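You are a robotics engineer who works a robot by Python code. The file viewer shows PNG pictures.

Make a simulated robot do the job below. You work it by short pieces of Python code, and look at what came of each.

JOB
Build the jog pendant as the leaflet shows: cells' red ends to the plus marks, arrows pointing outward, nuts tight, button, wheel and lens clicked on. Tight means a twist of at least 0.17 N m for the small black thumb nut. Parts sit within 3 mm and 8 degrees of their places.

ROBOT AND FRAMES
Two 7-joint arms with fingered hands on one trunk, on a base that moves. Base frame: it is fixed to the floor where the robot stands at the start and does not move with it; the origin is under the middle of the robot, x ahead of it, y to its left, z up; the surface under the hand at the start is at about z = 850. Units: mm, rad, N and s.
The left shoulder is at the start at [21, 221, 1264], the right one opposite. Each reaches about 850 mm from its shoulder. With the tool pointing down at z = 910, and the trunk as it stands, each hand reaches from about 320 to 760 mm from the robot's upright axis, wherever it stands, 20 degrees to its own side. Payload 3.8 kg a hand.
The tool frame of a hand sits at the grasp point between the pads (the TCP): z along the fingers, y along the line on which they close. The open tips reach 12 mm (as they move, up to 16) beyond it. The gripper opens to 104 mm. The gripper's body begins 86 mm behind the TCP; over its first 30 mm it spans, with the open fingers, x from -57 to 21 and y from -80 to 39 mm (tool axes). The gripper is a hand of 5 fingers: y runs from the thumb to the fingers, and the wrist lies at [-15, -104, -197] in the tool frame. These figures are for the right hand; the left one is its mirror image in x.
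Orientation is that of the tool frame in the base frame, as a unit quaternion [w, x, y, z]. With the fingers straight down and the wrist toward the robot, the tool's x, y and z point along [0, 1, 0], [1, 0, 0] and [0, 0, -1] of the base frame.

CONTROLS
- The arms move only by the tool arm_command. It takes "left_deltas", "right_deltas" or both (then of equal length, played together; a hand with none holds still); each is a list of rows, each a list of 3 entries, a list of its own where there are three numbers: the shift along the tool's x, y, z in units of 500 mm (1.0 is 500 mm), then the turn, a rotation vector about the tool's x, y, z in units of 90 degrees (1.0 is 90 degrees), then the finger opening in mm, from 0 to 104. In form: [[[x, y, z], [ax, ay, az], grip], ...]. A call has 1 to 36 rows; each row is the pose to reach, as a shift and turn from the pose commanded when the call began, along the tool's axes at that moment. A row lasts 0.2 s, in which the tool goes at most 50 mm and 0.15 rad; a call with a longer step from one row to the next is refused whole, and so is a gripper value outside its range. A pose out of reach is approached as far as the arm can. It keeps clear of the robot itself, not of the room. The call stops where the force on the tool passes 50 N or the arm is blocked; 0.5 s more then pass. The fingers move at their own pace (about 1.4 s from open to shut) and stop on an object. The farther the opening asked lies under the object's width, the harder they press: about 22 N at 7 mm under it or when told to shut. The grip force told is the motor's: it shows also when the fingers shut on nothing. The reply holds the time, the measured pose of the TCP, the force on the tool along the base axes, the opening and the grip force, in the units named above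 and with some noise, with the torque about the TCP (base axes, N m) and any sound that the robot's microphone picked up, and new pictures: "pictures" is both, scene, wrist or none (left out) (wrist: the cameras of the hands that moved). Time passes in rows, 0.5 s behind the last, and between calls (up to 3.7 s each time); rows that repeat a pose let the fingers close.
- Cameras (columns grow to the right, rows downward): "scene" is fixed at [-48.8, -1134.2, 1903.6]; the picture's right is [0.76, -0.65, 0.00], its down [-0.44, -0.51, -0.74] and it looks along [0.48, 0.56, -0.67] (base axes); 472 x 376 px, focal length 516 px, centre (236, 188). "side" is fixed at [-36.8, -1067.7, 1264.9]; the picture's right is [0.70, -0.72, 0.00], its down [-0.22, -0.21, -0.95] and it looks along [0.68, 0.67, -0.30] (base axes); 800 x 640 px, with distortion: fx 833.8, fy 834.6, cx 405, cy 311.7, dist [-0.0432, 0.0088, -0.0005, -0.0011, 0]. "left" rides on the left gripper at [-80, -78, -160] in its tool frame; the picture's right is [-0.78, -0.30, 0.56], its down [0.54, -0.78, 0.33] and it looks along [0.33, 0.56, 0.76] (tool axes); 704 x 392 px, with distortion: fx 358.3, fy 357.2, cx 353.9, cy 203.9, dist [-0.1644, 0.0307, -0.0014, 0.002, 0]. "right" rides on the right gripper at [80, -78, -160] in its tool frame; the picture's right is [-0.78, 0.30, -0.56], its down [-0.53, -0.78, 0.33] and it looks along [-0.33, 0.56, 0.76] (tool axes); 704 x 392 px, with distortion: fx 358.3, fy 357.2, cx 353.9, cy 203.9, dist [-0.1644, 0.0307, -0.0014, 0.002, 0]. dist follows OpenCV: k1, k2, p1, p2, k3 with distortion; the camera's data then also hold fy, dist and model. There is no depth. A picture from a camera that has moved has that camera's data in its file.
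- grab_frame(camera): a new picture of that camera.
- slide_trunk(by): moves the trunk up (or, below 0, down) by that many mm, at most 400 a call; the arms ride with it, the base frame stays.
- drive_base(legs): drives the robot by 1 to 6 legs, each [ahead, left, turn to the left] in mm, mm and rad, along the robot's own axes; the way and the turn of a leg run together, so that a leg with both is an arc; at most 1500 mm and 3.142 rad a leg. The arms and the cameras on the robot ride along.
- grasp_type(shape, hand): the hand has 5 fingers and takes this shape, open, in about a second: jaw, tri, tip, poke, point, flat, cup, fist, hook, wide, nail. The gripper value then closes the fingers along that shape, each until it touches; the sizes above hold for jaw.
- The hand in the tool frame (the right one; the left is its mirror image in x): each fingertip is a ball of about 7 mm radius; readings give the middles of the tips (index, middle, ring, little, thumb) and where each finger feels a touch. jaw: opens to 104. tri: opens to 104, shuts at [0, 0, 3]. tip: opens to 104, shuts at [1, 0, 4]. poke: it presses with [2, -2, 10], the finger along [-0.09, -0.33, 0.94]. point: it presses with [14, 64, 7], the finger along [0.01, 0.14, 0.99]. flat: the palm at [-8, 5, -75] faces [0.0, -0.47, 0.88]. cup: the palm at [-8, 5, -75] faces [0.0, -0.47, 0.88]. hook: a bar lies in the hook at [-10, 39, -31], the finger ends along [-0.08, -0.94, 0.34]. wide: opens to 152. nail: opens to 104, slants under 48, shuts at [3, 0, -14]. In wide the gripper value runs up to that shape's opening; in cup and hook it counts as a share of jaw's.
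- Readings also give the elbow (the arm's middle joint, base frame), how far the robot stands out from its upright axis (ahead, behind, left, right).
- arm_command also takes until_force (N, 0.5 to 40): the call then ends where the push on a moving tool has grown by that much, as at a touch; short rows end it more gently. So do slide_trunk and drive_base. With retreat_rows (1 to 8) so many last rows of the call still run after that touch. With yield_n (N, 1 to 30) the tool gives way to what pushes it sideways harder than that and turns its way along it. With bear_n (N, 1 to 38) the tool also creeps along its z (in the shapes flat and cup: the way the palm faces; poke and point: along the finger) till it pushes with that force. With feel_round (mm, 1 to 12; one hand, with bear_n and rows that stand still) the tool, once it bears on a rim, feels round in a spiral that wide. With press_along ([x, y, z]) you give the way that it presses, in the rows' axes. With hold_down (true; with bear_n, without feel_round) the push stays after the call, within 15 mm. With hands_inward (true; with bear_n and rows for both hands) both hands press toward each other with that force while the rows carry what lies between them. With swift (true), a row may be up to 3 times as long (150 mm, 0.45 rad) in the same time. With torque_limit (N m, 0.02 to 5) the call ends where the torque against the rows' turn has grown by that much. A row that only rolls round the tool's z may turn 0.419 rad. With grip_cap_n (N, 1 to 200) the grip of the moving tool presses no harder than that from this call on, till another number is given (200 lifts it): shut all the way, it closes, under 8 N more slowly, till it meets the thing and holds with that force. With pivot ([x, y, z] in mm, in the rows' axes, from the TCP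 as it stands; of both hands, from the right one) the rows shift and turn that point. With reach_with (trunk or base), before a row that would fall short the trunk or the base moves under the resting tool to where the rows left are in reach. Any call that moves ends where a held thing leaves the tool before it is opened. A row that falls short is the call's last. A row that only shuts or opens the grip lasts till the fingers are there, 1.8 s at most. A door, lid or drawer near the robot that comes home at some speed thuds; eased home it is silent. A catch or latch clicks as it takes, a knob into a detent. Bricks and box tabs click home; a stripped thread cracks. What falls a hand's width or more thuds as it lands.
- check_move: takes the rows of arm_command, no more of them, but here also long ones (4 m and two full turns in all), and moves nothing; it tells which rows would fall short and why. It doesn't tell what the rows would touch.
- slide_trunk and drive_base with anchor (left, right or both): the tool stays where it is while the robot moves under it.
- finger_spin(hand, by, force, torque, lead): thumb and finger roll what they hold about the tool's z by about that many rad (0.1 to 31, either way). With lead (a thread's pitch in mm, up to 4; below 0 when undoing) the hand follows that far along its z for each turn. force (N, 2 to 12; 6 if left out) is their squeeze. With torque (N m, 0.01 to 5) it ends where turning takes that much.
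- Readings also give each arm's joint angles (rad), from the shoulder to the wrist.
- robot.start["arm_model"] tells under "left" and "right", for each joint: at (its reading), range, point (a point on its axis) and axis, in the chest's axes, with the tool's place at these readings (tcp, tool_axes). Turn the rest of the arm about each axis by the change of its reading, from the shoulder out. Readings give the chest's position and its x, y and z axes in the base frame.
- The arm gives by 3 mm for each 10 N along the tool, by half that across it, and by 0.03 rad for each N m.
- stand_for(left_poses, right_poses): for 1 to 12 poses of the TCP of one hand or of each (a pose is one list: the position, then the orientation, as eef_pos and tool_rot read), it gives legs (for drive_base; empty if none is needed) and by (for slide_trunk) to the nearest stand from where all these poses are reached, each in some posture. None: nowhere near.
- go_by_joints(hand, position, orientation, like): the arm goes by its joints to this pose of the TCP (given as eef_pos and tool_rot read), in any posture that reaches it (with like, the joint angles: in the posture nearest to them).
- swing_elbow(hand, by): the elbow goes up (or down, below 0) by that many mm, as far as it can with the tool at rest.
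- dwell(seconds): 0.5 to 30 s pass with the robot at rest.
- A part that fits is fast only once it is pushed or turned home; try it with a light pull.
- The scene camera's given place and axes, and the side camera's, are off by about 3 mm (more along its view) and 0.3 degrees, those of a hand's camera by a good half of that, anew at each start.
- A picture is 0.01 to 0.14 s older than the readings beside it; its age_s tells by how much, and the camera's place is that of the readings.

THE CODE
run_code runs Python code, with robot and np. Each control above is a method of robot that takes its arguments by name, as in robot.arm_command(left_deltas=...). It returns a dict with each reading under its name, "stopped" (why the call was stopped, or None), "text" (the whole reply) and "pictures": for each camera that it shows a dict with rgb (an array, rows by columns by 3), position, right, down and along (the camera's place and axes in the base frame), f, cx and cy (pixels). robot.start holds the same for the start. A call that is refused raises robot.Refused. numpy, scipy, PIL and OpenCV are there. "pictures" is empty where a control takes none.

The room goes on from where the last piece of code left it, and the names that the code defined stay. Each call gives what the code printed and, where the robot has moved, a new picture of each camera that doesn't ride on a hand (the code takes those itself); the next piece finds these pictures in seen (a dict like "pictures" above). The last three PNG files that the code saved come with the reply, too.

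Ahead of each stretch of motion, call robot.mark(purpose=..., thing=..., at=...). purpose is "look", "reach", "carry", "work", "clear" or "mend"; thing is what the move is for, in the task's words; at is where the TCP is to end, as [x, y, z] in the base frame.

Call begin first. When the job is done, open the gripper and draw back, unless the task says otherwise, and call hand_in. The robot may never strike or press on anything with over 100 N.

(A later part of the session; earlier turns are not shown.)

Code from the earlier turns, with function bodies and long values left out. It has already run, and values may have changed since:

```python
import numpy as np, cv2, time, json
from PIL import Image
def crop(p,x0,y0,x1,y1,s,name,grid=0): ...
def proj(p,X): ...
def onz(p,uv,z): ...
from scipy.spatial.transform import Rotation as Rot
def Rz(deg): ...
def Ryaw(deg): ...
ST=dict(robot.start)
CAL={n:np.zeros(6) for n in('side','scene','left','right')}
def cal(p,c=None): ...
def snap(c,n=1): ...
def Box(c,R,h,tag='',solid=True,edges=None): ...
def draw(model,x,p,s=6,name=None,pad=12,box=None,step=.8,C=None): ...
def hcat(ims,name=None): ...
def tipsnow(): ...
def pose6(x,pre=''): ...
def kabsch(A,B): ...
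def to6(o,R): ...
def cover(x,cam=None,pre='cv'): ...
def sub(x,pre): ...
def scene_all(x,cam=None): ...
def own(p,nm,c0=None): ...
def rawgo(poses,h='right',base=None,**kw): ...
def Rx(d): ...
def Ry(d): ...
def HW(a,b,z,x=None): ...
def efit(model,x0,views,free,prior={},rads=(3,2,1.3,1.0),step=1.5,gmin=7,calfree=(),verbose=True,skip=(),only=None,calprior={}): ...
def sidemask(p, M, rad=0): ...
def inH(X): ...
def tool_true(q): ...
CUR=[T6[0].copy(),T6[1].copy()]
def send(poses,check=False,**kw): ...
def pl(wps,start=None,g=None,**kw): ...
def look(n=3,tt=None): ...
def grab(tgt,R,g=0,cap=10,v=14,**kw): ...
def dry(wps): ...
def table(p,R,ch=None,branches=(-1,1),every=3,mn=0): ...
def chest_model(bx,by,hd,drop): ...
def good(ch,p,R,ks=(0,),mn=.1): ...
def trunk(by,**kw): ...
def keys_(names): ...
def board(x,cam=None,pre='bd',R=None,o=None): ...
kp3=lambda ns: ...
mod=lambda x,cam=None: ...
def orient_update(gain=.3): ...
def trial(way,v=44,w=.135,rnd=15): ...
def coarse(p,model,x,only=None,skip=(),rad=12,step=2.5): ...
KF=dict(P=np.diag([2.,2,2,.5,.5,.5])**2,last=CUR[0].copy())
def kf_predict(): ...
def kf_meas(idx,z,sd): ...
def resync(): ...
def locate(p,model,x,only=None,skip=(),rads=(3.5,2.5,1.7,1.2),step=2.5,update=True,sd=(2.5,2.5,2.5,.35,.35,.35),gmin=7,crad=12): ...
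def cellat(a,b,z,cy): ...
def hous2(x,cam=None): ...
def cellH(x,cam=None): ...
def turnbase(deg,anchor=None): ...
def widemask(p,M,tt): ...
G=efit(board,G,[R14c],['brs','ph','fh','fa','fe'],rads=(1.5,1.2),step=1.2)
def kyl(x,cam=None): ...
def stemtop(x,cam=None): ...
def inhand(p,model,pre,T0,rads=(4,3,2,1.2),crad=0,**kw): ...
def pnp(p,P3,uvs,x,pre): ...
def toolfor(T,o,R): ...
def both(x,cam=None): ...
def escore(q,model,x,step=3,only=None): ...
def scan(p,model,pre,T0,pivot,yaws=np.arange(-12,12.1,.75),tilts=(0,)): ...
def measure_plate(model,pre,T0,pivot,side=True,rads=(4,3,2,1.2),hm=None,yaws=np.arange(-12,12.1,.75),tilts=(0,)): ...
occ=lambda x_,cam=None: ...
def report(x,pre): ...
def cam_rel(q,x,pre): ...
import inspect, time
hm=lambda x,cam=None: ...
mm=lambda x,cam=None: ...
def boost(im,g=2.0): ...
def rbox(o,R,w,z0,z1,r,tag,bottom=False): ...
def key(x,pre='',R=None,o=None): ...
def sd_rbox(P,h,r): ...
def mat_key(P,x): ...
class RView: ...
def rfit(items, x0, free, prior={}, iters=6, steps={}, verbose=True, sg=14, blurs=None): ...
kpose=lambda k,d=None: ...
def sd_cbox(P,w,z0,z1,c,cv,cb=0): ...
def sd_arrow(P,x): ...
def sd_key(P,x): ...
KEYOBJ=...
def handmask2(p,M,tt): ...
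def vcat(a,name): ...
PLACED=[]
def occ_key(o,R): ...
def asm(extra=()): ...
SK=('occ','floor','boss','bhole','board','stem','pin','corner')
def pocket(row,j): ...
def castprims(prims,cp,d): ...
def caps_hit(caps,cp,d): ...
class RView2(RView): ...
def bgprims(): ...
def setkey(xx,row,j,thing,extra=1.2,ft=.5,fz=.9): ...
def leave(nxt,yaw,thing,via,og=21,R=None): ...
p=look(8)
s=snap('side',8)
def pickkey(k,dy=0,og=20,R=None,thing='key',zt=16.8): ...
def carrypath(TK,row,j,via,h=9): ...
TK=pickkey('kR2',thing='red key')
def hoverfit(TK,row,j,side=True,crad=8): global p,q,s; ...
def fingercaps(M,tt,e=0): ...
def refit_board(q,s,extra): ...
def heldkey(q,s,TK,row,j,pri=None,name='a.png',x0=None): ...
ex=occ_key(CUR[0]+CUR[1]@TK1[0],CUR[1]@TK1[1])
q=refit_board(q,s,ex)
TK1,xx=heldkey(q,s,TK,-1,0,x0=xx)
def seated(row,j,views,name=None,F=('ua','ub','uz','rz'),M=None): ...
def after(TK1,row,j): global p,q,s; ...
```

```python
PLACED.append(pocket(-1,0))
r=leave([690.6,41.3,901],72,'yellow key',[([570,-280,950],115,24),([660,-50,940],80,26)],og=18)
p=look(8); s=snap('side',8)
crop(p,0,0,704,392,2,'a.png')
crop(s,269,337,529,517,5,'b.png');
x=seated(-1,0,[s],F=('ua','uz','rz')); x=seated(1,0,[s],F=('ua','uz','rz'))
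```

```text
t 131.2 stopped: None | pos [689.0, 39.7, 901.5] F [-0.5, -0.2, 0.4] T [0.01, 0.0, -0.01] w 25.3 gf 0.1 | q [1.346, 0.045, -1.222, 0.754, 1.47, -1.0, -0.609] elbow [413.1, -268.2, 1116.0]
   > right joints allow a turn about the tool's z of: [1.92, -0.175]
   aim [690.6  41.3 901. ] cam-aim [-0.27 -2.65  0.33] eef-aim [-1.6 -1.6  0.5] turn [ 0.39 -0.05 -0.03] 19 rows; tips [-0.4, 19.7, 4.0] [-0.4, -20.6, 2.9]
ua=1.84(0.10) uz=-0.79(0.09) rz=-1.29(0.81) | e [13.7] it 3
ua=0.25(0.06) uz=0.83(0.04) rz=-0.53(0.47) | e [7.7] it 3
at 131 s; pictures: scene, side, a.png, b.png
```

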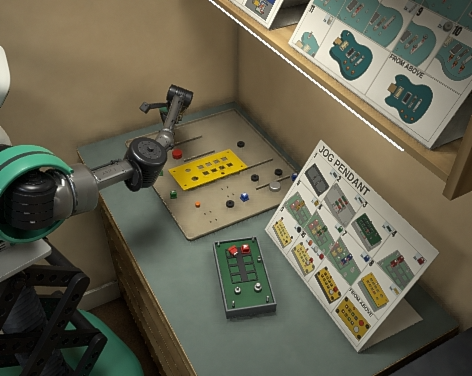

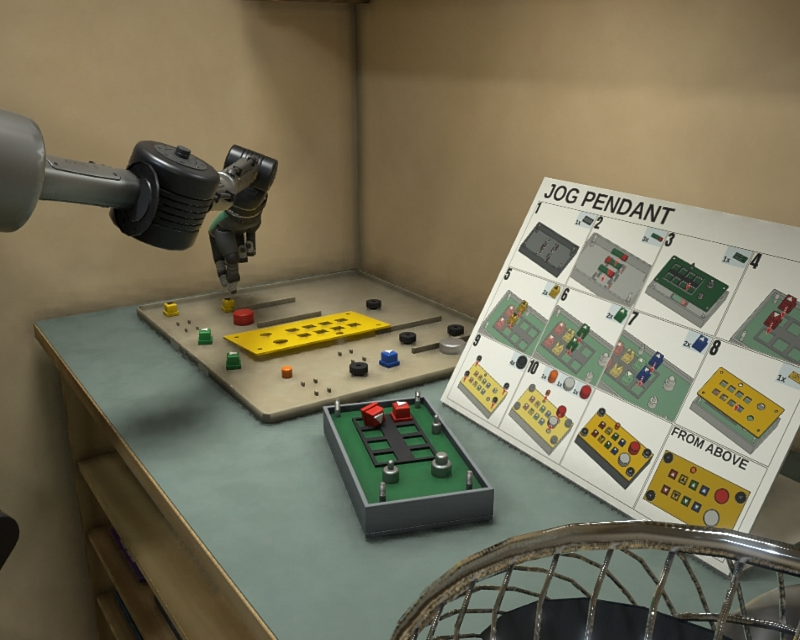

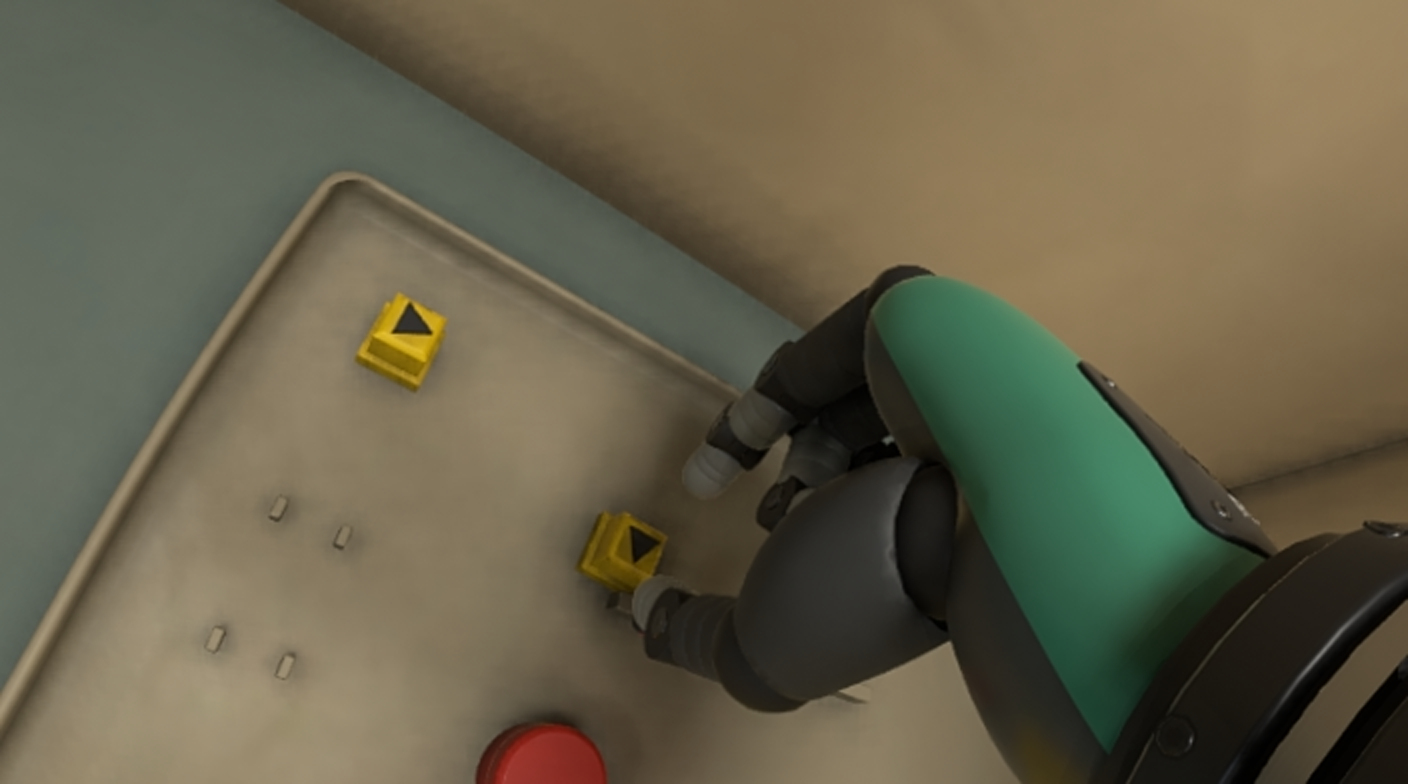

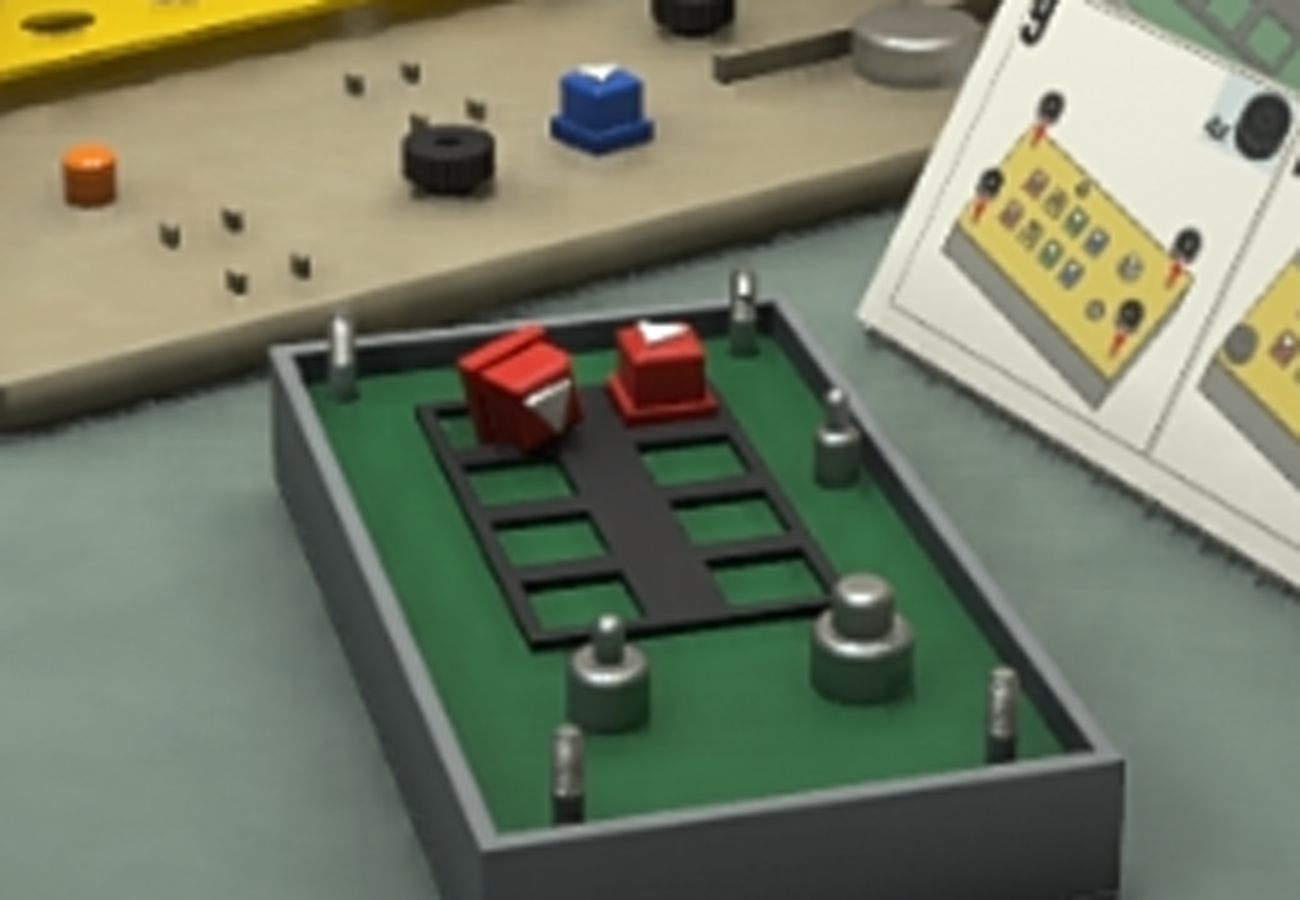

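```python
PLACED.pop(); pY2=p; sM=snap('side',12)
# yellow keys from this hover (kept for later)
x=dict(G,dx=0.,dy=0.,dz=0.); nm=['kY2','kY1']
for it in range(2):
    items=[(RView2(p,*kpose(k,'d')(x),KEYOBJ,x,CUR if k=='kY2' else None,ST['right_fingertips'],cell=9),kpose(k,'d')) for k in nm]
    x=rfit(items,x,['dx','dy','dz','kY2a','kY1a','kY1x','kY1y'],steps={k+'a':1.5 for k in nm},iters=5,prior=dict(dx=(0,2),dy=(0,2),dz=(0,1.2),kY1x=(G['kY1x'],1),kY1y=(G['kY1y'],1)),sg=[30,16][it])
for k in('kY2a','kY1a','kY1x','kY1y'): G[k]=x[k]
CUR[0]=CUR[0]-[x['dx'],x['dy'],x['dz']]; KF['last']=CUR[0].copy()
# the lying key
def lpose(x):
    R=Rz(x['lu'])@Ry(90+x['lt'])@Rz(x['lr']); return np.array([x['lx'],x['ly'],x['lz']])-R@[0,0,9],R
best=None
c0=onz(sM,np.array([[269+522/5,337+388/5]]),890.); print(c0,inH(c0))
for lu in(-120,-105,-90):
    x=dict(G,lx=c0[0],ly=c0[1],lz=890.,lu=lu,lt=7.,lr=0.)
    for it in range(3):
        v=RView2(sM,*lpose(x),KEYOBJ,x,None,None,bgprims(),pad=5)
        x=rfit([(v,lpose)],x,['lx','ly','lz','lu','lt','lr'],steps=dict(lu=1.5,lt=1.5,lr=1.5),iters=6,prior=dict(lz=(889.7,.5),lt=(7,6),lr=(0,5)),sg=[40,25,16][it],verbose=it==2)
    e=np.mean(np.minimum((v.e**2).sum(1),900))
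    if best is None or e<best[0]: best=(e,x,v)
xl=best[1]; print(inH([xl['lx'],xl['ly'],xl['lz']]))
Image.fromarray(best[2].show(11,1.2)).save('a.png')
crop(boost(p['rgb'],1.5),270,240,450,392,6,'b.png',10);
```

```text
dx=-2.20(0.08) dy=1.47(0.06) dz=-0.56(0.10) kY2a=-106.93(0.48) kY1a=-12.17(0.16) kY1x=612.22(0.07) kY1y=89.99(0.06) | e [6.8 6.2] it 4
dx=-3.20(0.06) dy=1.67(0.04) dz=-0.83(0.09) kY2a=-107.81(0.31) kY1a=-12.29(0.16) kY1x=612.91(0.05) kY1y=90.02(0.05) | e [4.7 5.2] it 4
[ 525.17 -472.55  890.  ] [-12.54  62.62 890.  ]
lx=525.65(0.12) ly=-473.02(0.11) lz=889.30(0.07) lu=-100.98(0.43) lt=-5.12(0.28) lr=12.02(0.35) | e [8.3] it 1
lx=525.45(0.14) ly=-473.19(0.13) lz=889.40(0.09) lu=-100.75(0.47) lt=-4.76(0.34) lr=11.96(0.41) | e [7.7] it 5
lx=525.17(0.14) ly=-473.48(0.14) lz=889.57(0.09) lu=-100.77(0.49) lt=-4.79(0.34) lr=12.02(0.41) | e [7.8] it 5
[-12.06  61.82 889.57]
at 131 s; pictures: a.png, b.png
```

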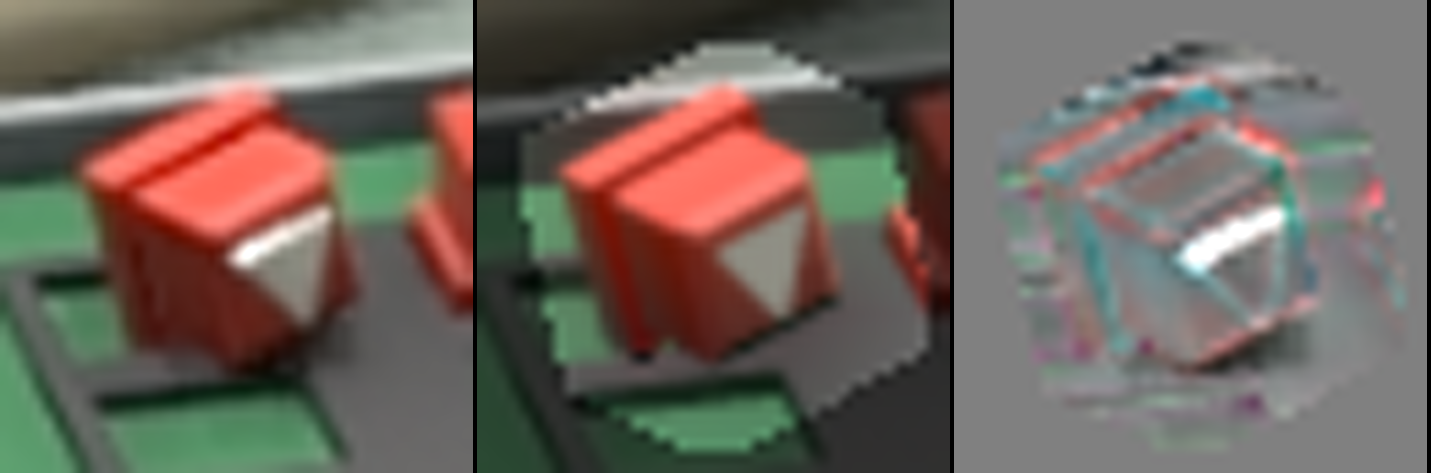

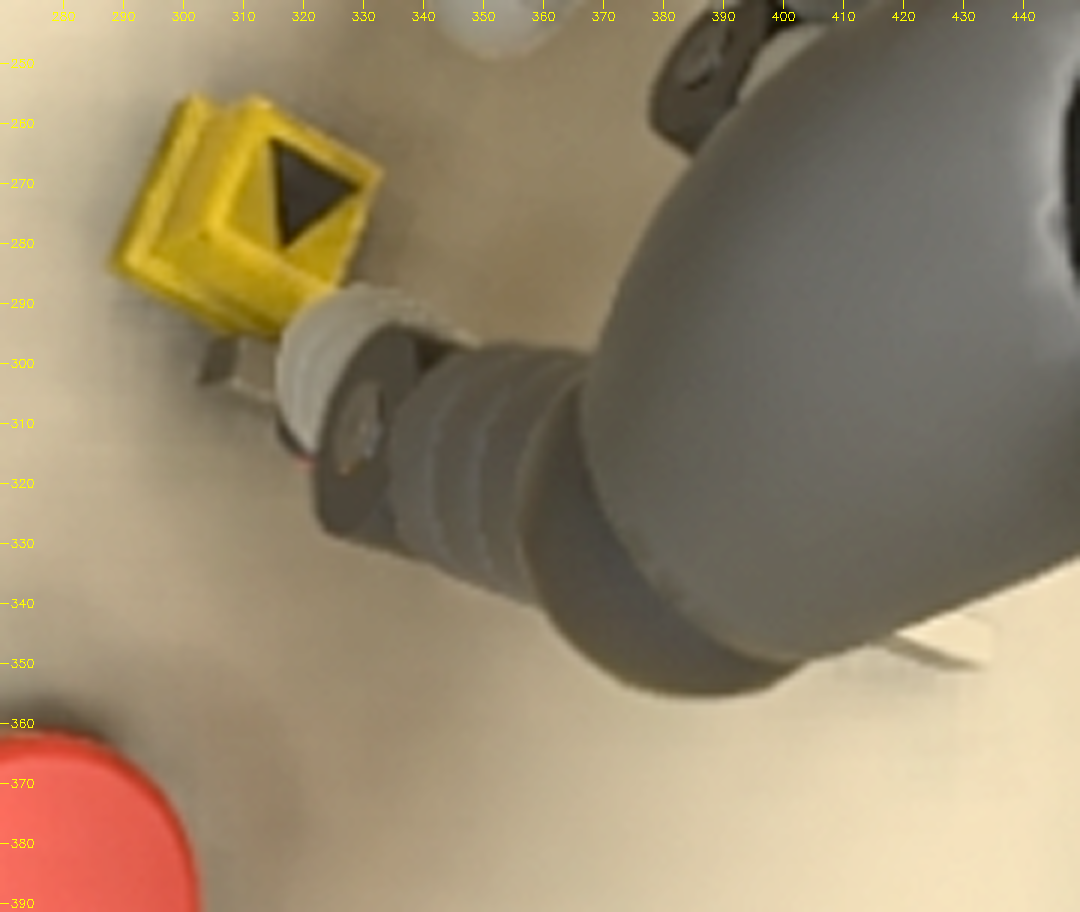

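```python
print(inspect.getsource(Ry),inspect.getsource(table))
ol,Rl=lpose(xl); print(Rl)
def lean(R,deg): return R@Ry(deg)   # about tool y
def Rpick(Rl,pitch,ln):
    yaw=np.degrees(np.arctan2(Rl[1,1],Rl[0,1])); return lean(Ryaw(yaw)@Rx(-pitch),ln)
Rp_=Rpick(Rl,9,20); print(Rp_,'up vector',-Rp_[:,2])
print('pick'); table(ol+Rl@[-3.5,0,11.5],Rp_,branches=(-1,),every=5)
for psi in(-11,-45,-75):
    print('stand',psi); table(np.array([585,-398,868.]),lean(Ryaw(psi),-42),branches=(-1,),every=5)
print('place -121'); table(pocket(-1,0)[0]+[0,0,17],Ryaw(-121),branches=(-1,),every=5)
print('place -31'); table(pocket(-1,0)[0]+[0,0,17],Ryaw(-31),branches=(-1,),every=5)
print(robot.start['arm_model']['right']['range'] if 'range' in robot.start['arm_model']['right'] else [j['range'] for j in robot.start['arm_model']['right']['joints']])
```

```text
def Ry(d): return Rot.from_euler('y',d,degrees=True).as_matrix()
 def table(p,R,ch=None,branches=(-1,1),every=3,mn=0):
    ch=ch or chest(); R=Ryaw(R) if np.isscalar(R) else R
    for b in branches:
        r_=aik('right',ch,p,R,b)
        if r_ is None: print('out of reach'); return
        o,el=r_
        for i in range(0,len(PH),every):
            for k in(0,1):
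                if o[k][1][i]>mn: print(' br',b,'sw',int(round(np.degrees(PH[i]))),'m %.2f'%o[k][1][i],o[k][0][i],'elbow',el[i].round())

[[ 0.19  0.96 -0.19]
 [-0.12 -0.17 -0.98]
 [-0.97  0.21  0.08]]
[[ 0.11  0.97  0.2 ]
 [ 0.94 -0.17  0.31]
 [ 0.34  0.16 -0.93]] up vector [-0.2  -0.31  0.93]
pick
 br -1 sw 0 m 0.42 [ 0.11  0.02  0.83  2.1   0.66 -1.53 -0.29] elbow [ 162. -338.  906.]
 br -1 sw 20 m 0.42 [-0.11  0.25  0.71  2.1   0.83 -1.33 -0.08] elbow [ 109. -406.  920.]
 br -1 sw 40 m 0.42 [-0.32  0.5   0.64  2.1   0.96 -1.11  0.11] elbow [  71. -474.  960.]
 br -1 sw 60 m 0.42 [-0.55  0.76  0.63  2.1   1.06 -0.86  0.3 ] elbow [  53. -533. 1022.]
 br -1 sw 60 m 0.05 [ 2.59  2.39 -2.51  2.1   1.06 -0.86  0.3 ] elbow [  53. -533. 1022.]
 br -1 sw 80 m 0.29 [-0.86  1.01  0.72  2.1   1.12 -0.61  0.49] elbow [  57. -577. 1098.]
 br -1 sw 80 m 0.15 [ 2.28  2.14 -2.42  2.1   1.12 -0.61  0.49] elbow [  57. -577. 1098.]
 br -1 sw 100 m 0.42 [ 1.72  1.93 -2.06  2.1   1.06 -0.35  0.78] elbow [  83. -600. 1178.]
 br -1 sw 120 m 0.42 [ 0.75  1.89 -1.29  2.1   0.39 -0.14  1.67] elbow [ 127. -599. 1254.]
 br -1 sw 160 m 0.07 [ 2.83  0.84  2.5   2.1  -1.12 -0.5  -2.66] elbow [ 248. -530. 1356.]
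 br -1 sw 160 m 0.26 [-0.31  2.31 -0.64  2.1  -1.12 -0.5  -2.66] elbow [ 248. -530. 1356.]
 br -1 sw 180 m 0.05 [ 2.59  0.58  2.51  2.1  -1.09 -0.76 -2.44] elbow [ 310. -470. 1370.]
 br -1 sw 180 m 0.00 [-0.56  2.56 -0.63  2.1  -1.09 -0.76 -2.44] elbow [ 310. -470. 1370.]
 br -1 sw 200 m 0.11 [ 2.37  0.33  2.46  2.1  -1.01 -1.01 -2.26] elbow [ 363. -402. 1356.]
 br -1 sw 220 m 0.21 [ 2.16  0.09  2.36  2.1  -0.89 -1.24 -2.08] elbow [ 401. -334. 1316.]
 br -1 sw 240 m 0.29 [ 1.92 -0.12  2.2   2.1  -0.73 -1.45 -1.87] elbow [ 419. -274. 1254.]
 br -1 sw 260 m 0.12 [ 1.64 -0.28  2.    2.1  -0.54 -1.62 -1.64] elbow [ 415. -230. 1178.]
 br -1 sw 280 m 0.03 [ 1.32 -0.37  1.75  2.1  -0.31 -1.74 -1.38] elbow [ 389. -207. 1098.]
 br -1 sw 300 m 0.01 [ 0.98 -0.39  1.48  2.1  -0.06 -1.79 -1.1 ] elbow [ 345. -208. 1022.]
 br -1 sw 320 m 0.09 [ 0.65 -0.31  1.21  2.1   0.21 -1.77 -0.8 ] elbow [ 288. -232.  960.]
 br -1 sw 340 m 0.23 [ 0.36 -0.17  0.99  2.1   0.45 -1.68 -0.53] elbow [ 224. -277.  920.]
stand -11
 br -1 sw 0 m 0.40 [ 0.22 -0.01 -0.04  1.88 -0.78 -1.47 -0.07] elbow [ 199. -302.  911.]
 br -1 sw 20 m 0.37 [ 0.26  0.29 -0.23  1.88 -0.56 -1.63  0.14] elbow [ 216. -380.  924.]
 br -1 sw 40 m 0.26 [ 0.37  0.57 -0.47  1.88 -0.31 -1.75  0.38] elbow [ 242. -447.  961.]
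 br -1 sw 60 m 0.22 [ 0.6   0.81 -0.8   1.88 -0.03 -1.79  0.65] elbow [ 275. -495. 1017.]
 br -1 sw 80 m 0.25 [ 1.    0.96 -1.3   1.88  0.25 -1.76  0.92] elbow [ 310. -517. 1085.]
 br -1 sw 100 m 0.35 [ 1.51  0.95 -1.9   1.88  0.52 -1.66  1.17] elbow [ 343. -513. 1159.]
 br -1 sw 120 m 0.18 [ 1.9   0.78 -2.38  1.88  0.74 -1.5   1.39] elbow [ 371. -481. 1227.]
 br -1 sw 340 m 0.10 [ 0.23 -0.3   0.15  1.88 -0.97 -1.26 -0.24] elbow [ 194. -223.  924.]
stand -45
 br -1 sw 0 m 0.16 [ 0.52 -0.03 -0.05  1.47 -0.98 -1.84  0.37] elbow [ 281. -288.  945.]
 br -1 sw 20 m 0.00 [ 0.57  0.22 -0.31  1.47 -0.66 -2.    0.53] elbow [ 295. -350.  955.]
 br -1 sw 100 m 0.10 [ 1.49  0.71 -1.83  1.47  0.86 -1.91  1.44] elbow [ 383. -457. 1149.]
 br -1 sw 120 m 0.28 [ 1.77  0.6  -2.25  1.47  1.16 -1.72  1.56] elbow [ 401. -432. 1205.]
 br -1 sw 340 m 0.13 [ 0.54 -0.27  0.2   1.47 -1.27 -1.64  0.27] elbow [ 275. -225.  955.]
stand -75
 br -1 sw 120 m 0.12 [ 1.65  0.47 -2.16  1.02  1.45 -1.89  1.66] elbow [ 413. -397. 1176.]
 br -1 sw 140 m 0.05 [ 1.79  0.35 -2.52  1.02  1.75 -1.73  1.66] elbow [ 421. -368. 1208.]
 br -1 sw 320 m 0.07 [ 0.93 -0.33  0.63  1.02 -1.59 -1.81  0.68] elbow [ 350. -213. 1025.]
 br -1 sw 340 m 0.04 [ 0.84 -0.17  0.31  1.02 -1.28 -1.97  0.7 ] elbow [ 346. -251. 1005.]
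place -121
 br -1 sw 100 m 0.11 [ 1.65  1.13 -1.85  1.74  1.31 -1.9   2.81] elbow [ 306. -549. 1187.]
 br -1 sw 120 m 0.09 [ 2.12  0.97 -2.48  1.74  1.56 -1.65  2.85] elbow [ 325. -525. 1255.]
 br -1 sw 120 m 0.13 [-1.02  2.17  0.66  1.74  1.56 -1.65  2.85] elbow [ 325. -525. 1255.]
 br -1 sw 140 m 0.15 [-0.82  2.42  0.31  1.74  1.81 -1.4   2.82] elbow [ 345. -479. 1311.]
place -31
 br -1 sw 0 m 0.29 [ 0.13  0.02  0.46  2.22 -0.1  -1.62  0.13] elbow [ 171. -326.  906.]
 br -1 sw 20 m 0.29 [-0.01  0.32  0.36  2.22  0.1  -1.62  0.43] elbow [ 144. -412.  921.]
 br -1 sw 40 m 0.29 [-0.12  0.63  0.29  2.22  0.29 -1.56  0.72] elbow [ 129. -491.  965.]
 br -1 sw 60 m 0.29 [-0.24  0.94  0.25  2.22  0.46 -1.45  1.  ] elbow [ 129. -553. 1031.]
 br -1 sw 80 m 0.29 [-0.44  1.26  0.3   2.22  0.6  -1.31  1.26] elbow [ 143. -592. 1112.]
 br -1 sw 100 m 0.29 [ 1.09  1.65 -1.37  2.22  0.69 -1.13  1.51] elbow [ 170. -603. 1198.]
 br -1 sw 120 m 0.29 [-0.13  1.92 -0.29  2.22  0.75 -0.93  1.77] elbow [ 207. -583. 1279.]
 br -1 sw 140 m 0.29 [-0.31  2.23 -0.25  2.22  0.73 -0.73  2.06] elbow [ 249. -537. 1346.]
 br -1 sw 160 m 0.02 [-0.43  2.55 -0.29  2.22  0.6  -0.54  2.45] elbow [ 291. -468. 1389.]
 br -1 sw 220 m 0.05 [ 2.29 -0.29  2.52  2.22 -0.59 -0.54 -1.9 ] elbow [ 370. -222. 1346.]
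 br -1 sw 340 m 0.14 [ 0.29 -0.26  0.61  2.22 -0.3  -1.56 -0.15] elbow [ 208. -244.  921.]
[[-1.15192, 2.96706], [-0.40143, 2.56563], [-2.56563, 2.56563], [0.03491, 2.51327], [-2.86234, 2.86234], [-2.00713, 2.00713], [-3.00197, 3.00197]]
at 131 s; pictures: none, as the robot has not moved
```

```python
cK=ol+Rl@[-3.5,0,11.5]; hov=cK-Rp_@[.5,0,3.2]+[0,0,27]
robot.mark(purpose='mend',thing='red key',at=(hov-[0,0,27]).round(0).tolist())
P0=CUR[0].copy()
ps=pl([(P0+[-15,-45,35],68,26),([580,-280,950],25,26),(hov+[2,14,22],Rp_,26),(hov,Rp_,26)],rnd=12)
r=send(ps,check=True); resync()
p=look(8); s=snap('side',8)
q=locate(p,asm([dict(Box(ol+Rl@[0,0,9.5],Rl,[12,12,12],edges=''),tag='occ')]),G,skip=SK,crad=9)
x=dict(xl)
for it in range(3):
    items=[(RView2(q,*lpose(x),KEYOBJ,x,q['T'],ST['right_fingertips'],bgprims(),pad=5),lpose),(RView2(sM,*lpose(x),KEYOBJ,x,None,None,bgprims(),pad=5),lpose)]
    x=rfit(items,x,['lx','ly','lz','lu','lt','lr'],steps=dict(lu=1.5,lt=1.5,lr=1.5),iters=5,sg=[40,25,16][it])
xl=x; print(inH([xl['lx'],xl['ly'],xl['lz']]))
vcat([v.show(z,1.4) for (v,_),z in zip(items,(6,10))],'b.png'); crop(p,0,0,704,392,2,'a.png');
```

```text
t 135.0 stopped: None | pos [516.5, -475.4, 922.7] F [0.4, 0.5, 0.0] T [0.01, 0.01, -0.01] w 25.3 gf 0.1 | q [1.044, 1.965, -1.461, 2.166, 1.009, -0.213, 1.023] elbow [92.7, -598.6, 1245.1]
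   > right joints allow a turn about the tool's z of: [2.443, 0.0]
   aim [ 523.34 -476.98  923.  ] cam-aim [-5.25  0.39  0.8 ] eef-aim [-6.84  1.58 -0.3 ] turn [ 0.06 -0.3   0.17] 17 rows; tips [-0.4, 19.7, 4.0] [-0.4, -20.6, 2.9]
 [v29 n=290 e=0.18]
   cal v29 [ 0.75  2.9  -0.62  0.1  -0.31  0.02] sd [0.94 0.58 0.25 0.14 0.21 0.11]
   true-aim [-2.31 -0.28 -1.23] turn [ 0.26 -0.02  0.2 ]
lx=524.66(0.03) ly=-473.94(0.02) lz=889.89(0.03) lu=-99.64(0.11) lt=-4.28(0.16) lr=10.91(0.21) | e [9.5 8.3] it 4
lx=524.70(0.04) ly=-473.95(0.02) lz=889.87(0.03) lu=-99.71(0.12) lt=-4.14(0.17) lr=11.13(0.22) | e [9.1 8. ] it 2
lx=524.72(0.03) ly=-473.93(0.02) lz=889.88(0.03) lu=-99.71(0.11) lt=-4.00(0.16) lr=11.30(0.21) | e [9.4 8.1] it 1
[-12.21  61.2  889.88]
at 135 s; pictures: scene, side, b.png, a.png
```

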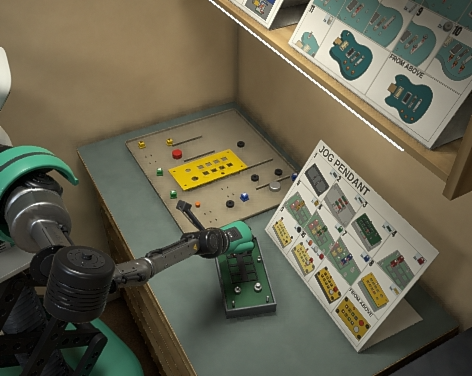

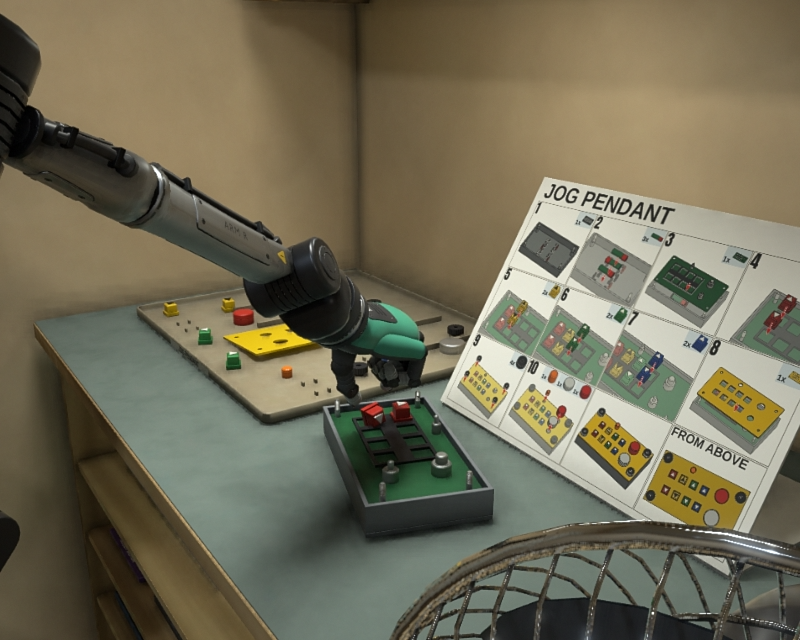

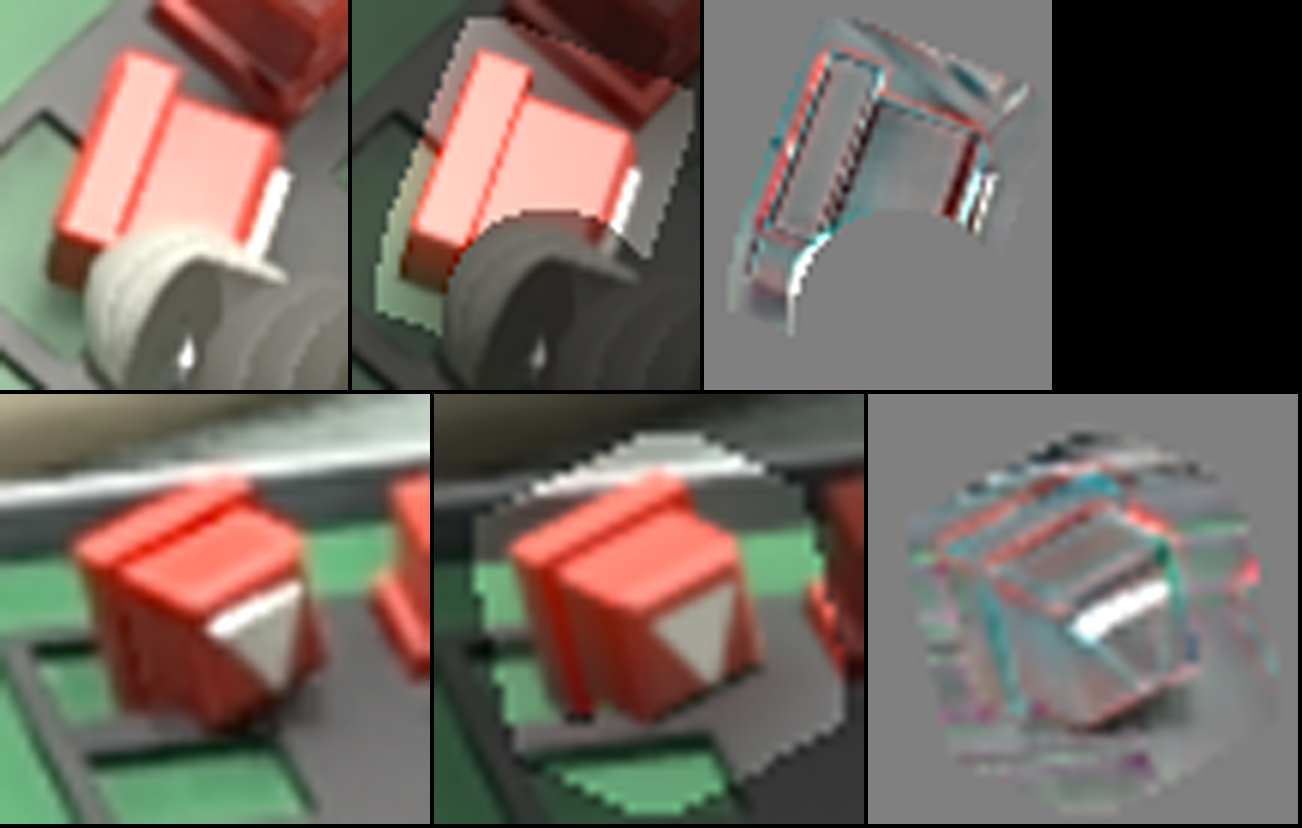

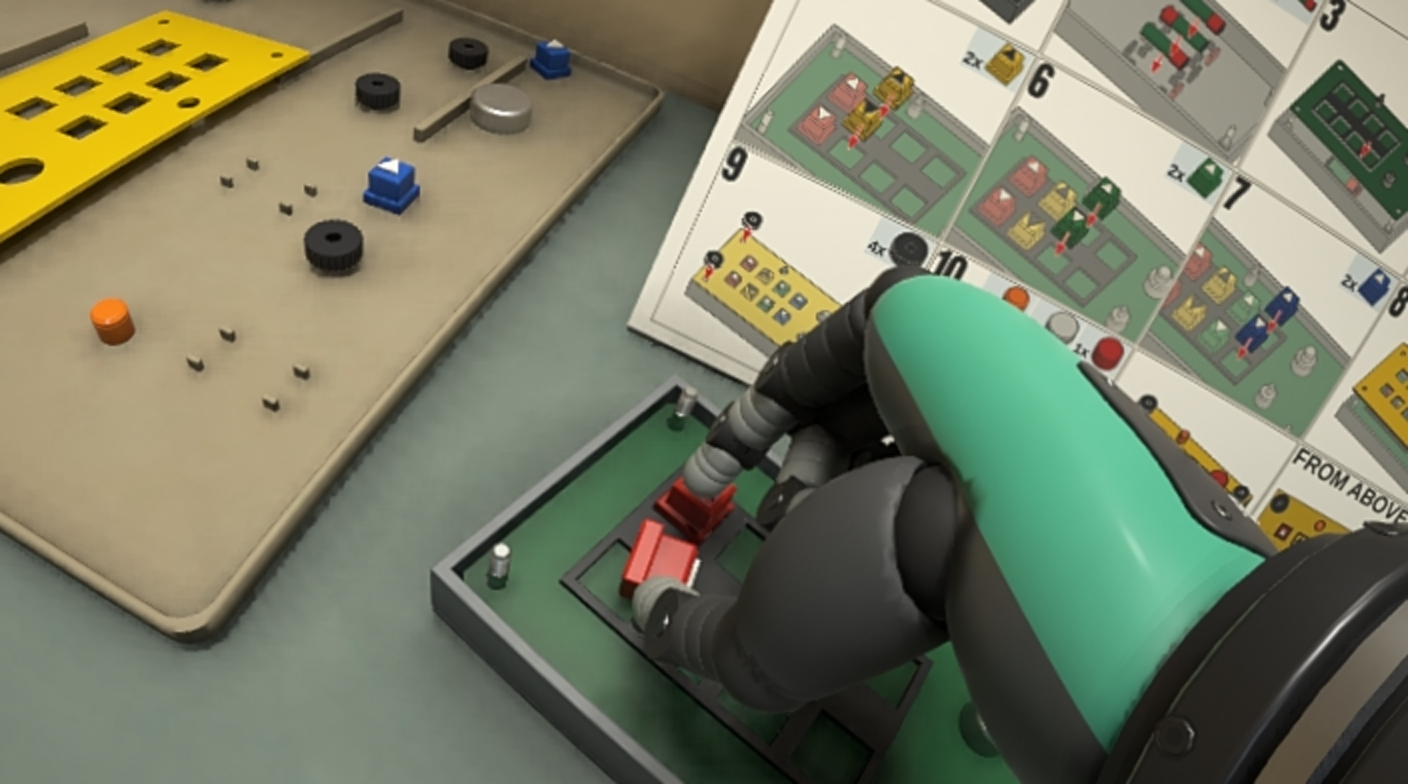

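```python
pM=q
ol,Rl=lpose(xl); Rp_=Rpick(Rl,10,20); cK=ol+Rl@[-3.5,0,12.3]; tgt=cK-Rp_@[1.0,.6,3.2]
fo,fR=PLACED[0]; og=21
for nm_,t in(('index',[0,og/2+7.3,3.5]),('index up',[0,og/2+7.3+3,-4]),('thumb',[0,-og/2-8.3,3])):
    c=tgt+Rp_@t; print(nm_,inH(c),'to far key',sd_key(np.float32([fR.T@(c-fo)]),G),'to lying key',sd_key(np.float32([Rl.T@(c-ol)]),G))
robot.mark(purpose='mend',thing='red key',at=tgt.round(0).tolist())
ps=pl([(tgt+[0,0,16],Rp_,og),(tgt-[0,0,.7],Rp_,og)],v=7,rnd=5)
r=send(ps,until_force=2.5)
p=look(4); s=snap('side',6)
hcat([crop(boost(p['rgb'],1.1),270,210,390,330,6,'tmp_.jpg'),crop(boost(s['rgb'],1.3),335,365,425,455,8,'tmp_.jpg')],'b.png');
```

```text
index [  4.38  63.7  895.9 ] to far key [7.23] to lying key [9.18]
index up [  6.94  61.97 903.36] to far key [8.57] to lying key [10.71]
thumb [-29.07  50.05 890.01] to far key [38.67] to lying key [11.4]
t 136.6 stopped: None | pos [520.8, -477.8, 895.6] F [0.4, 0.3, 0.5] T [-0.02, 0.01, -0.02] w 20.1 gf 0.0 | q [1.147, 1.906, -1.614, 2.11, 0.841, -0.183, 1.122] elbow [100.8, -601.7, 1228.1]
   > right joints allow a turn about the tool's z of: [2.443, 0.0]
   aim [ 522.18 -478.67  895.35] cam-aim [-0.05 -0.47  0.14] eef-aim [-1.38  0.87  0.25] turn [ 0.11  0.06 -0.11] 6 rows; tips [-0.4, 17.2, 4.7] [-0.5, -17.8, 3.9]
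at 137 s; pictures: scene, side, b.png
```

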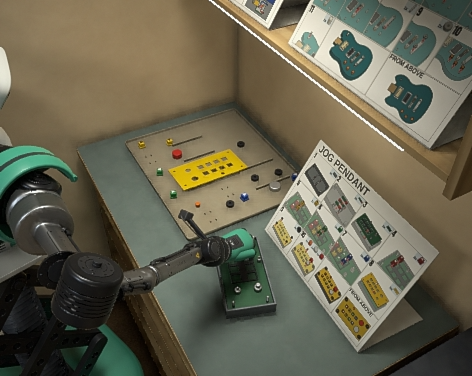

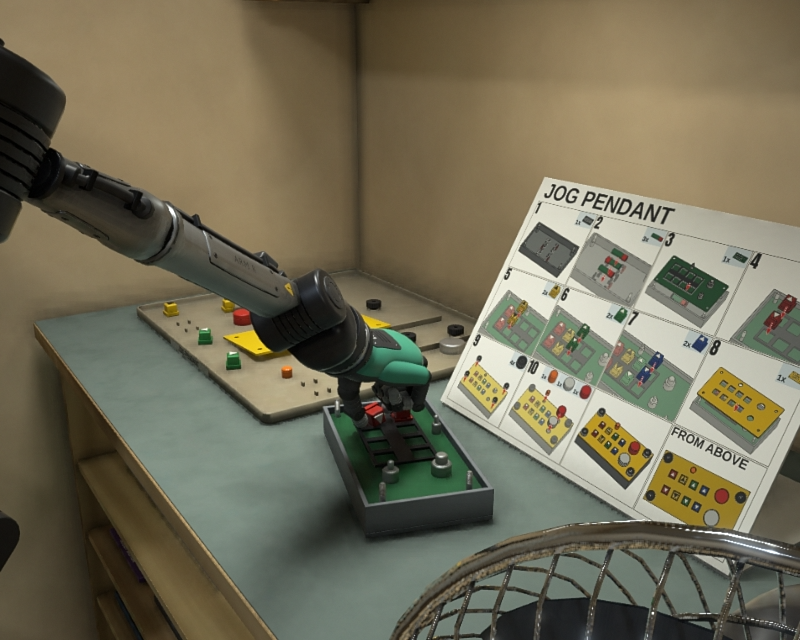

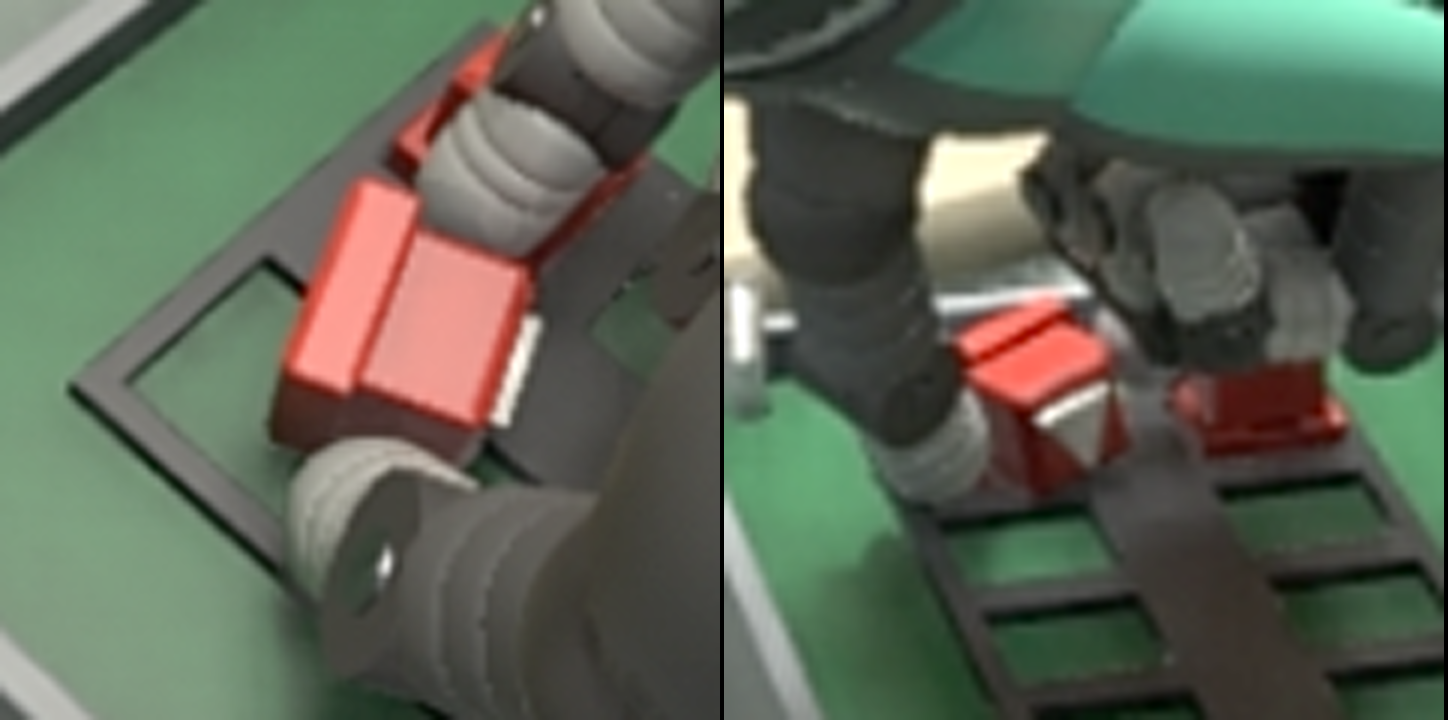

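```python
r=send([(CUR[0],CUR[1],0),(CUR[0],CUR[1],0)],grip_cap_n=12)
TKl=(CUR[1].T@(ol-CUR[0])+[0,-1,0],CUR[1].T@Rl)
Rs=lean(Ryaw(-18),-44); Rk=Rs@TKl[1]; print('key axes at set-down',Rk,'tilt',np.degrees(np.arccos(Rk[2,2])))
cor=np.array([Rs@TKl[0]+Rk@[a,b,0] for a in(-10,10) for b in(-10,10)]); print(cor)
tS=np.array([585,-398,850.7-cor[:,2].min()]); print(tS)
P0=CUR[0].copy()
ps=pl([(P0+[0,0,26],CUR[1],0),([560,-425,928],lean(Ryaw(-14)@Rx(-4),-15),0),(tS+[0,0,38],Rs,0),(tS+[0,0,9],Rs,0)],rnd=10)
print(len(ps),dry([(a,b) for a,b,_ in ps]))
p=look(4); crop(boost(p['rgb'],1.1),270,210,390,330,6,'b.png');
```

```text
t 138.1 stopped: None | pos [520.8, -477.8, 895.8] F [1.0, -0.2, -0.3] T [-0.02, 0.04, -0.01] w 12.0 gf 11.7 | q [1.148, 1.906, -1.614, 2.11, 0.841, -0.183, 1.122] elbow [100.8, -601.7, 1228.1]
   > right_mean force: [0.16, -0.02, -0.05]
   > right_touch: [[0.2, 7.6, 4.2], -, -, -, [1.2, -8.5, 3.3]]
   > right joints allow a turn about the tool's z of: [2.443, 0.0]
   aim [ 522.18 -478.67  895.35] cam-aim [-0.04 -0.41  0.35] eef-aim [-1.38  0.87  0.45] turn [ 0.1   0.05 -0.13] 2 rows; tips [0.9, 11.6, 3.7] [-0.3, -14.2, 3.2]
key axes at set-down [[-0.27  0.96 -0.12]
 [-0.89 -0.29 -0.35]
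 [-0.37  0.01  0.93]] tilt 21.927434635934585
[[ -6.94  12.29 -11.78]
 [ 12.2    6.49 -11.58]
 [-12.26  -5.49 -19.24]
 [  6.88 -11.29 -19.05]]
[ 585.   -398.    869.94]
12 every row is in reach
at 138 s; pictures: scene, side, b.png
```

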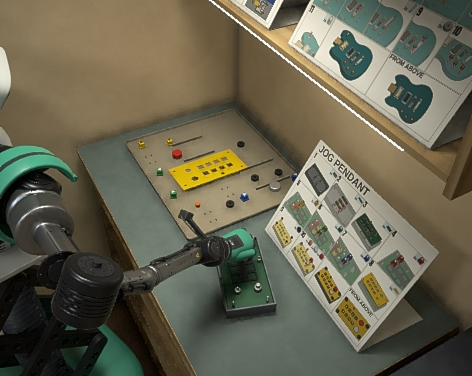

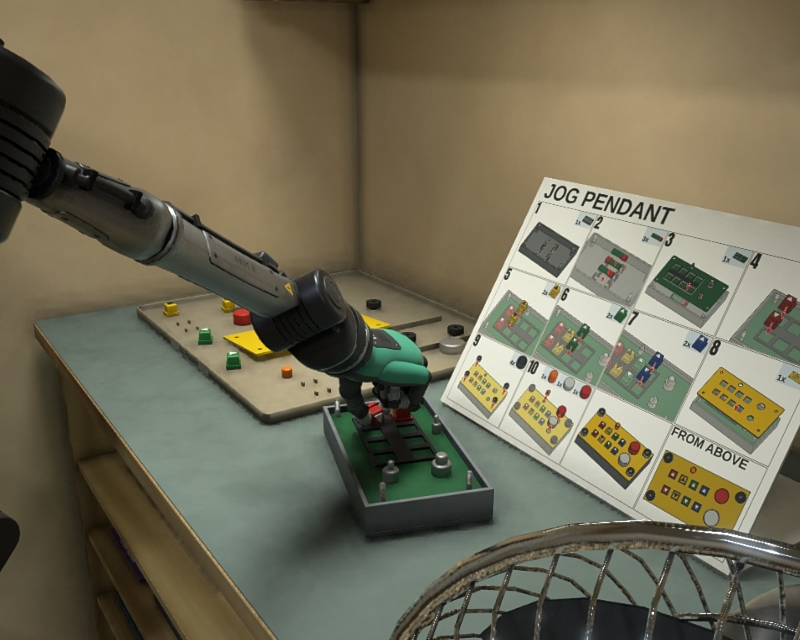

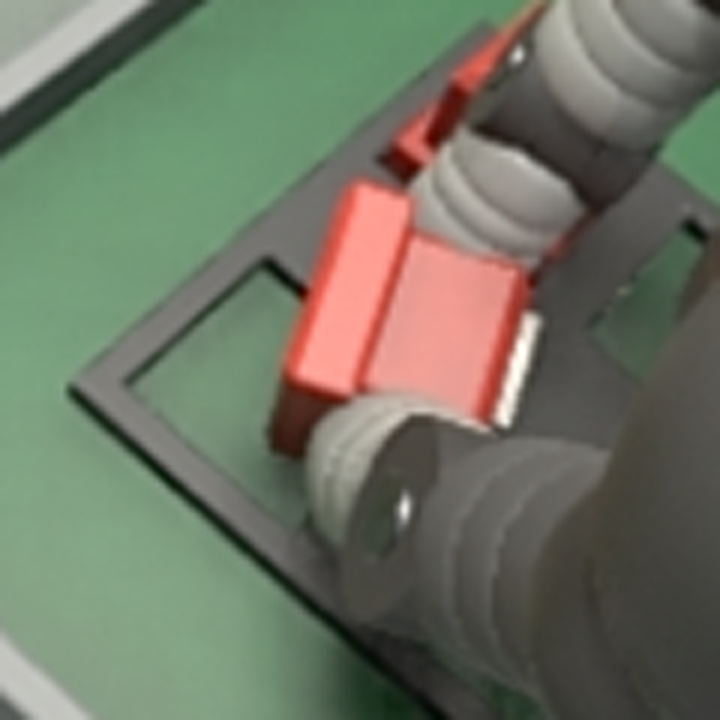

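```python
robot.mark(purpose='mend',thing='red key',at=tS.round(0).tolist())
r=send(ps); resync()
p=look(4); s=snap('side',6)
hcat([crop(boost(p['rgb'],1.1),240,180,420,360,4,'tmp_.jpg'),crop(boost(s['rgb'],1.3),315,335,435,455,6,'tmp_.jpg')],'b.png');
x=seated(1,0,[s],F=('ua','uz','rz'))
```

```text
t 141.0 stopped: None | pos [582.9, -396.2, 878.7] F [-0.2, -0.3, -0.5] T [0.03, -0.03, -0.01] w 11.7 gf 11.9 | q [1.26, 0.906, -1.564, 1.819, 0.433, -1.848, 1.073] elbow [340.8, -506.5, 1115.6]
   > right_touch: [[1.4, 8.7, 2.8], -, -, -, [0.9, -6.7, 2.7]]
   > right joints allow a turn about the tool's z of: [1.396, -2.793]
   aim [ 585.   -398.    878.94] cam-aim [-1.23  0.39  0.06] eef-aim [-2.1   1.8  -0.24] turn [ 0.01  0.25 -0.1 ] 12 rows; tips [0.8, 10.6, 3.0] [0.3, -12.0, 2.0]
ua=0.48(0.05) uz=0.94(0.04) rz=1.11(0.47) | e [8.] it 3
at 141 s; pictures: scene, side, b.png
```

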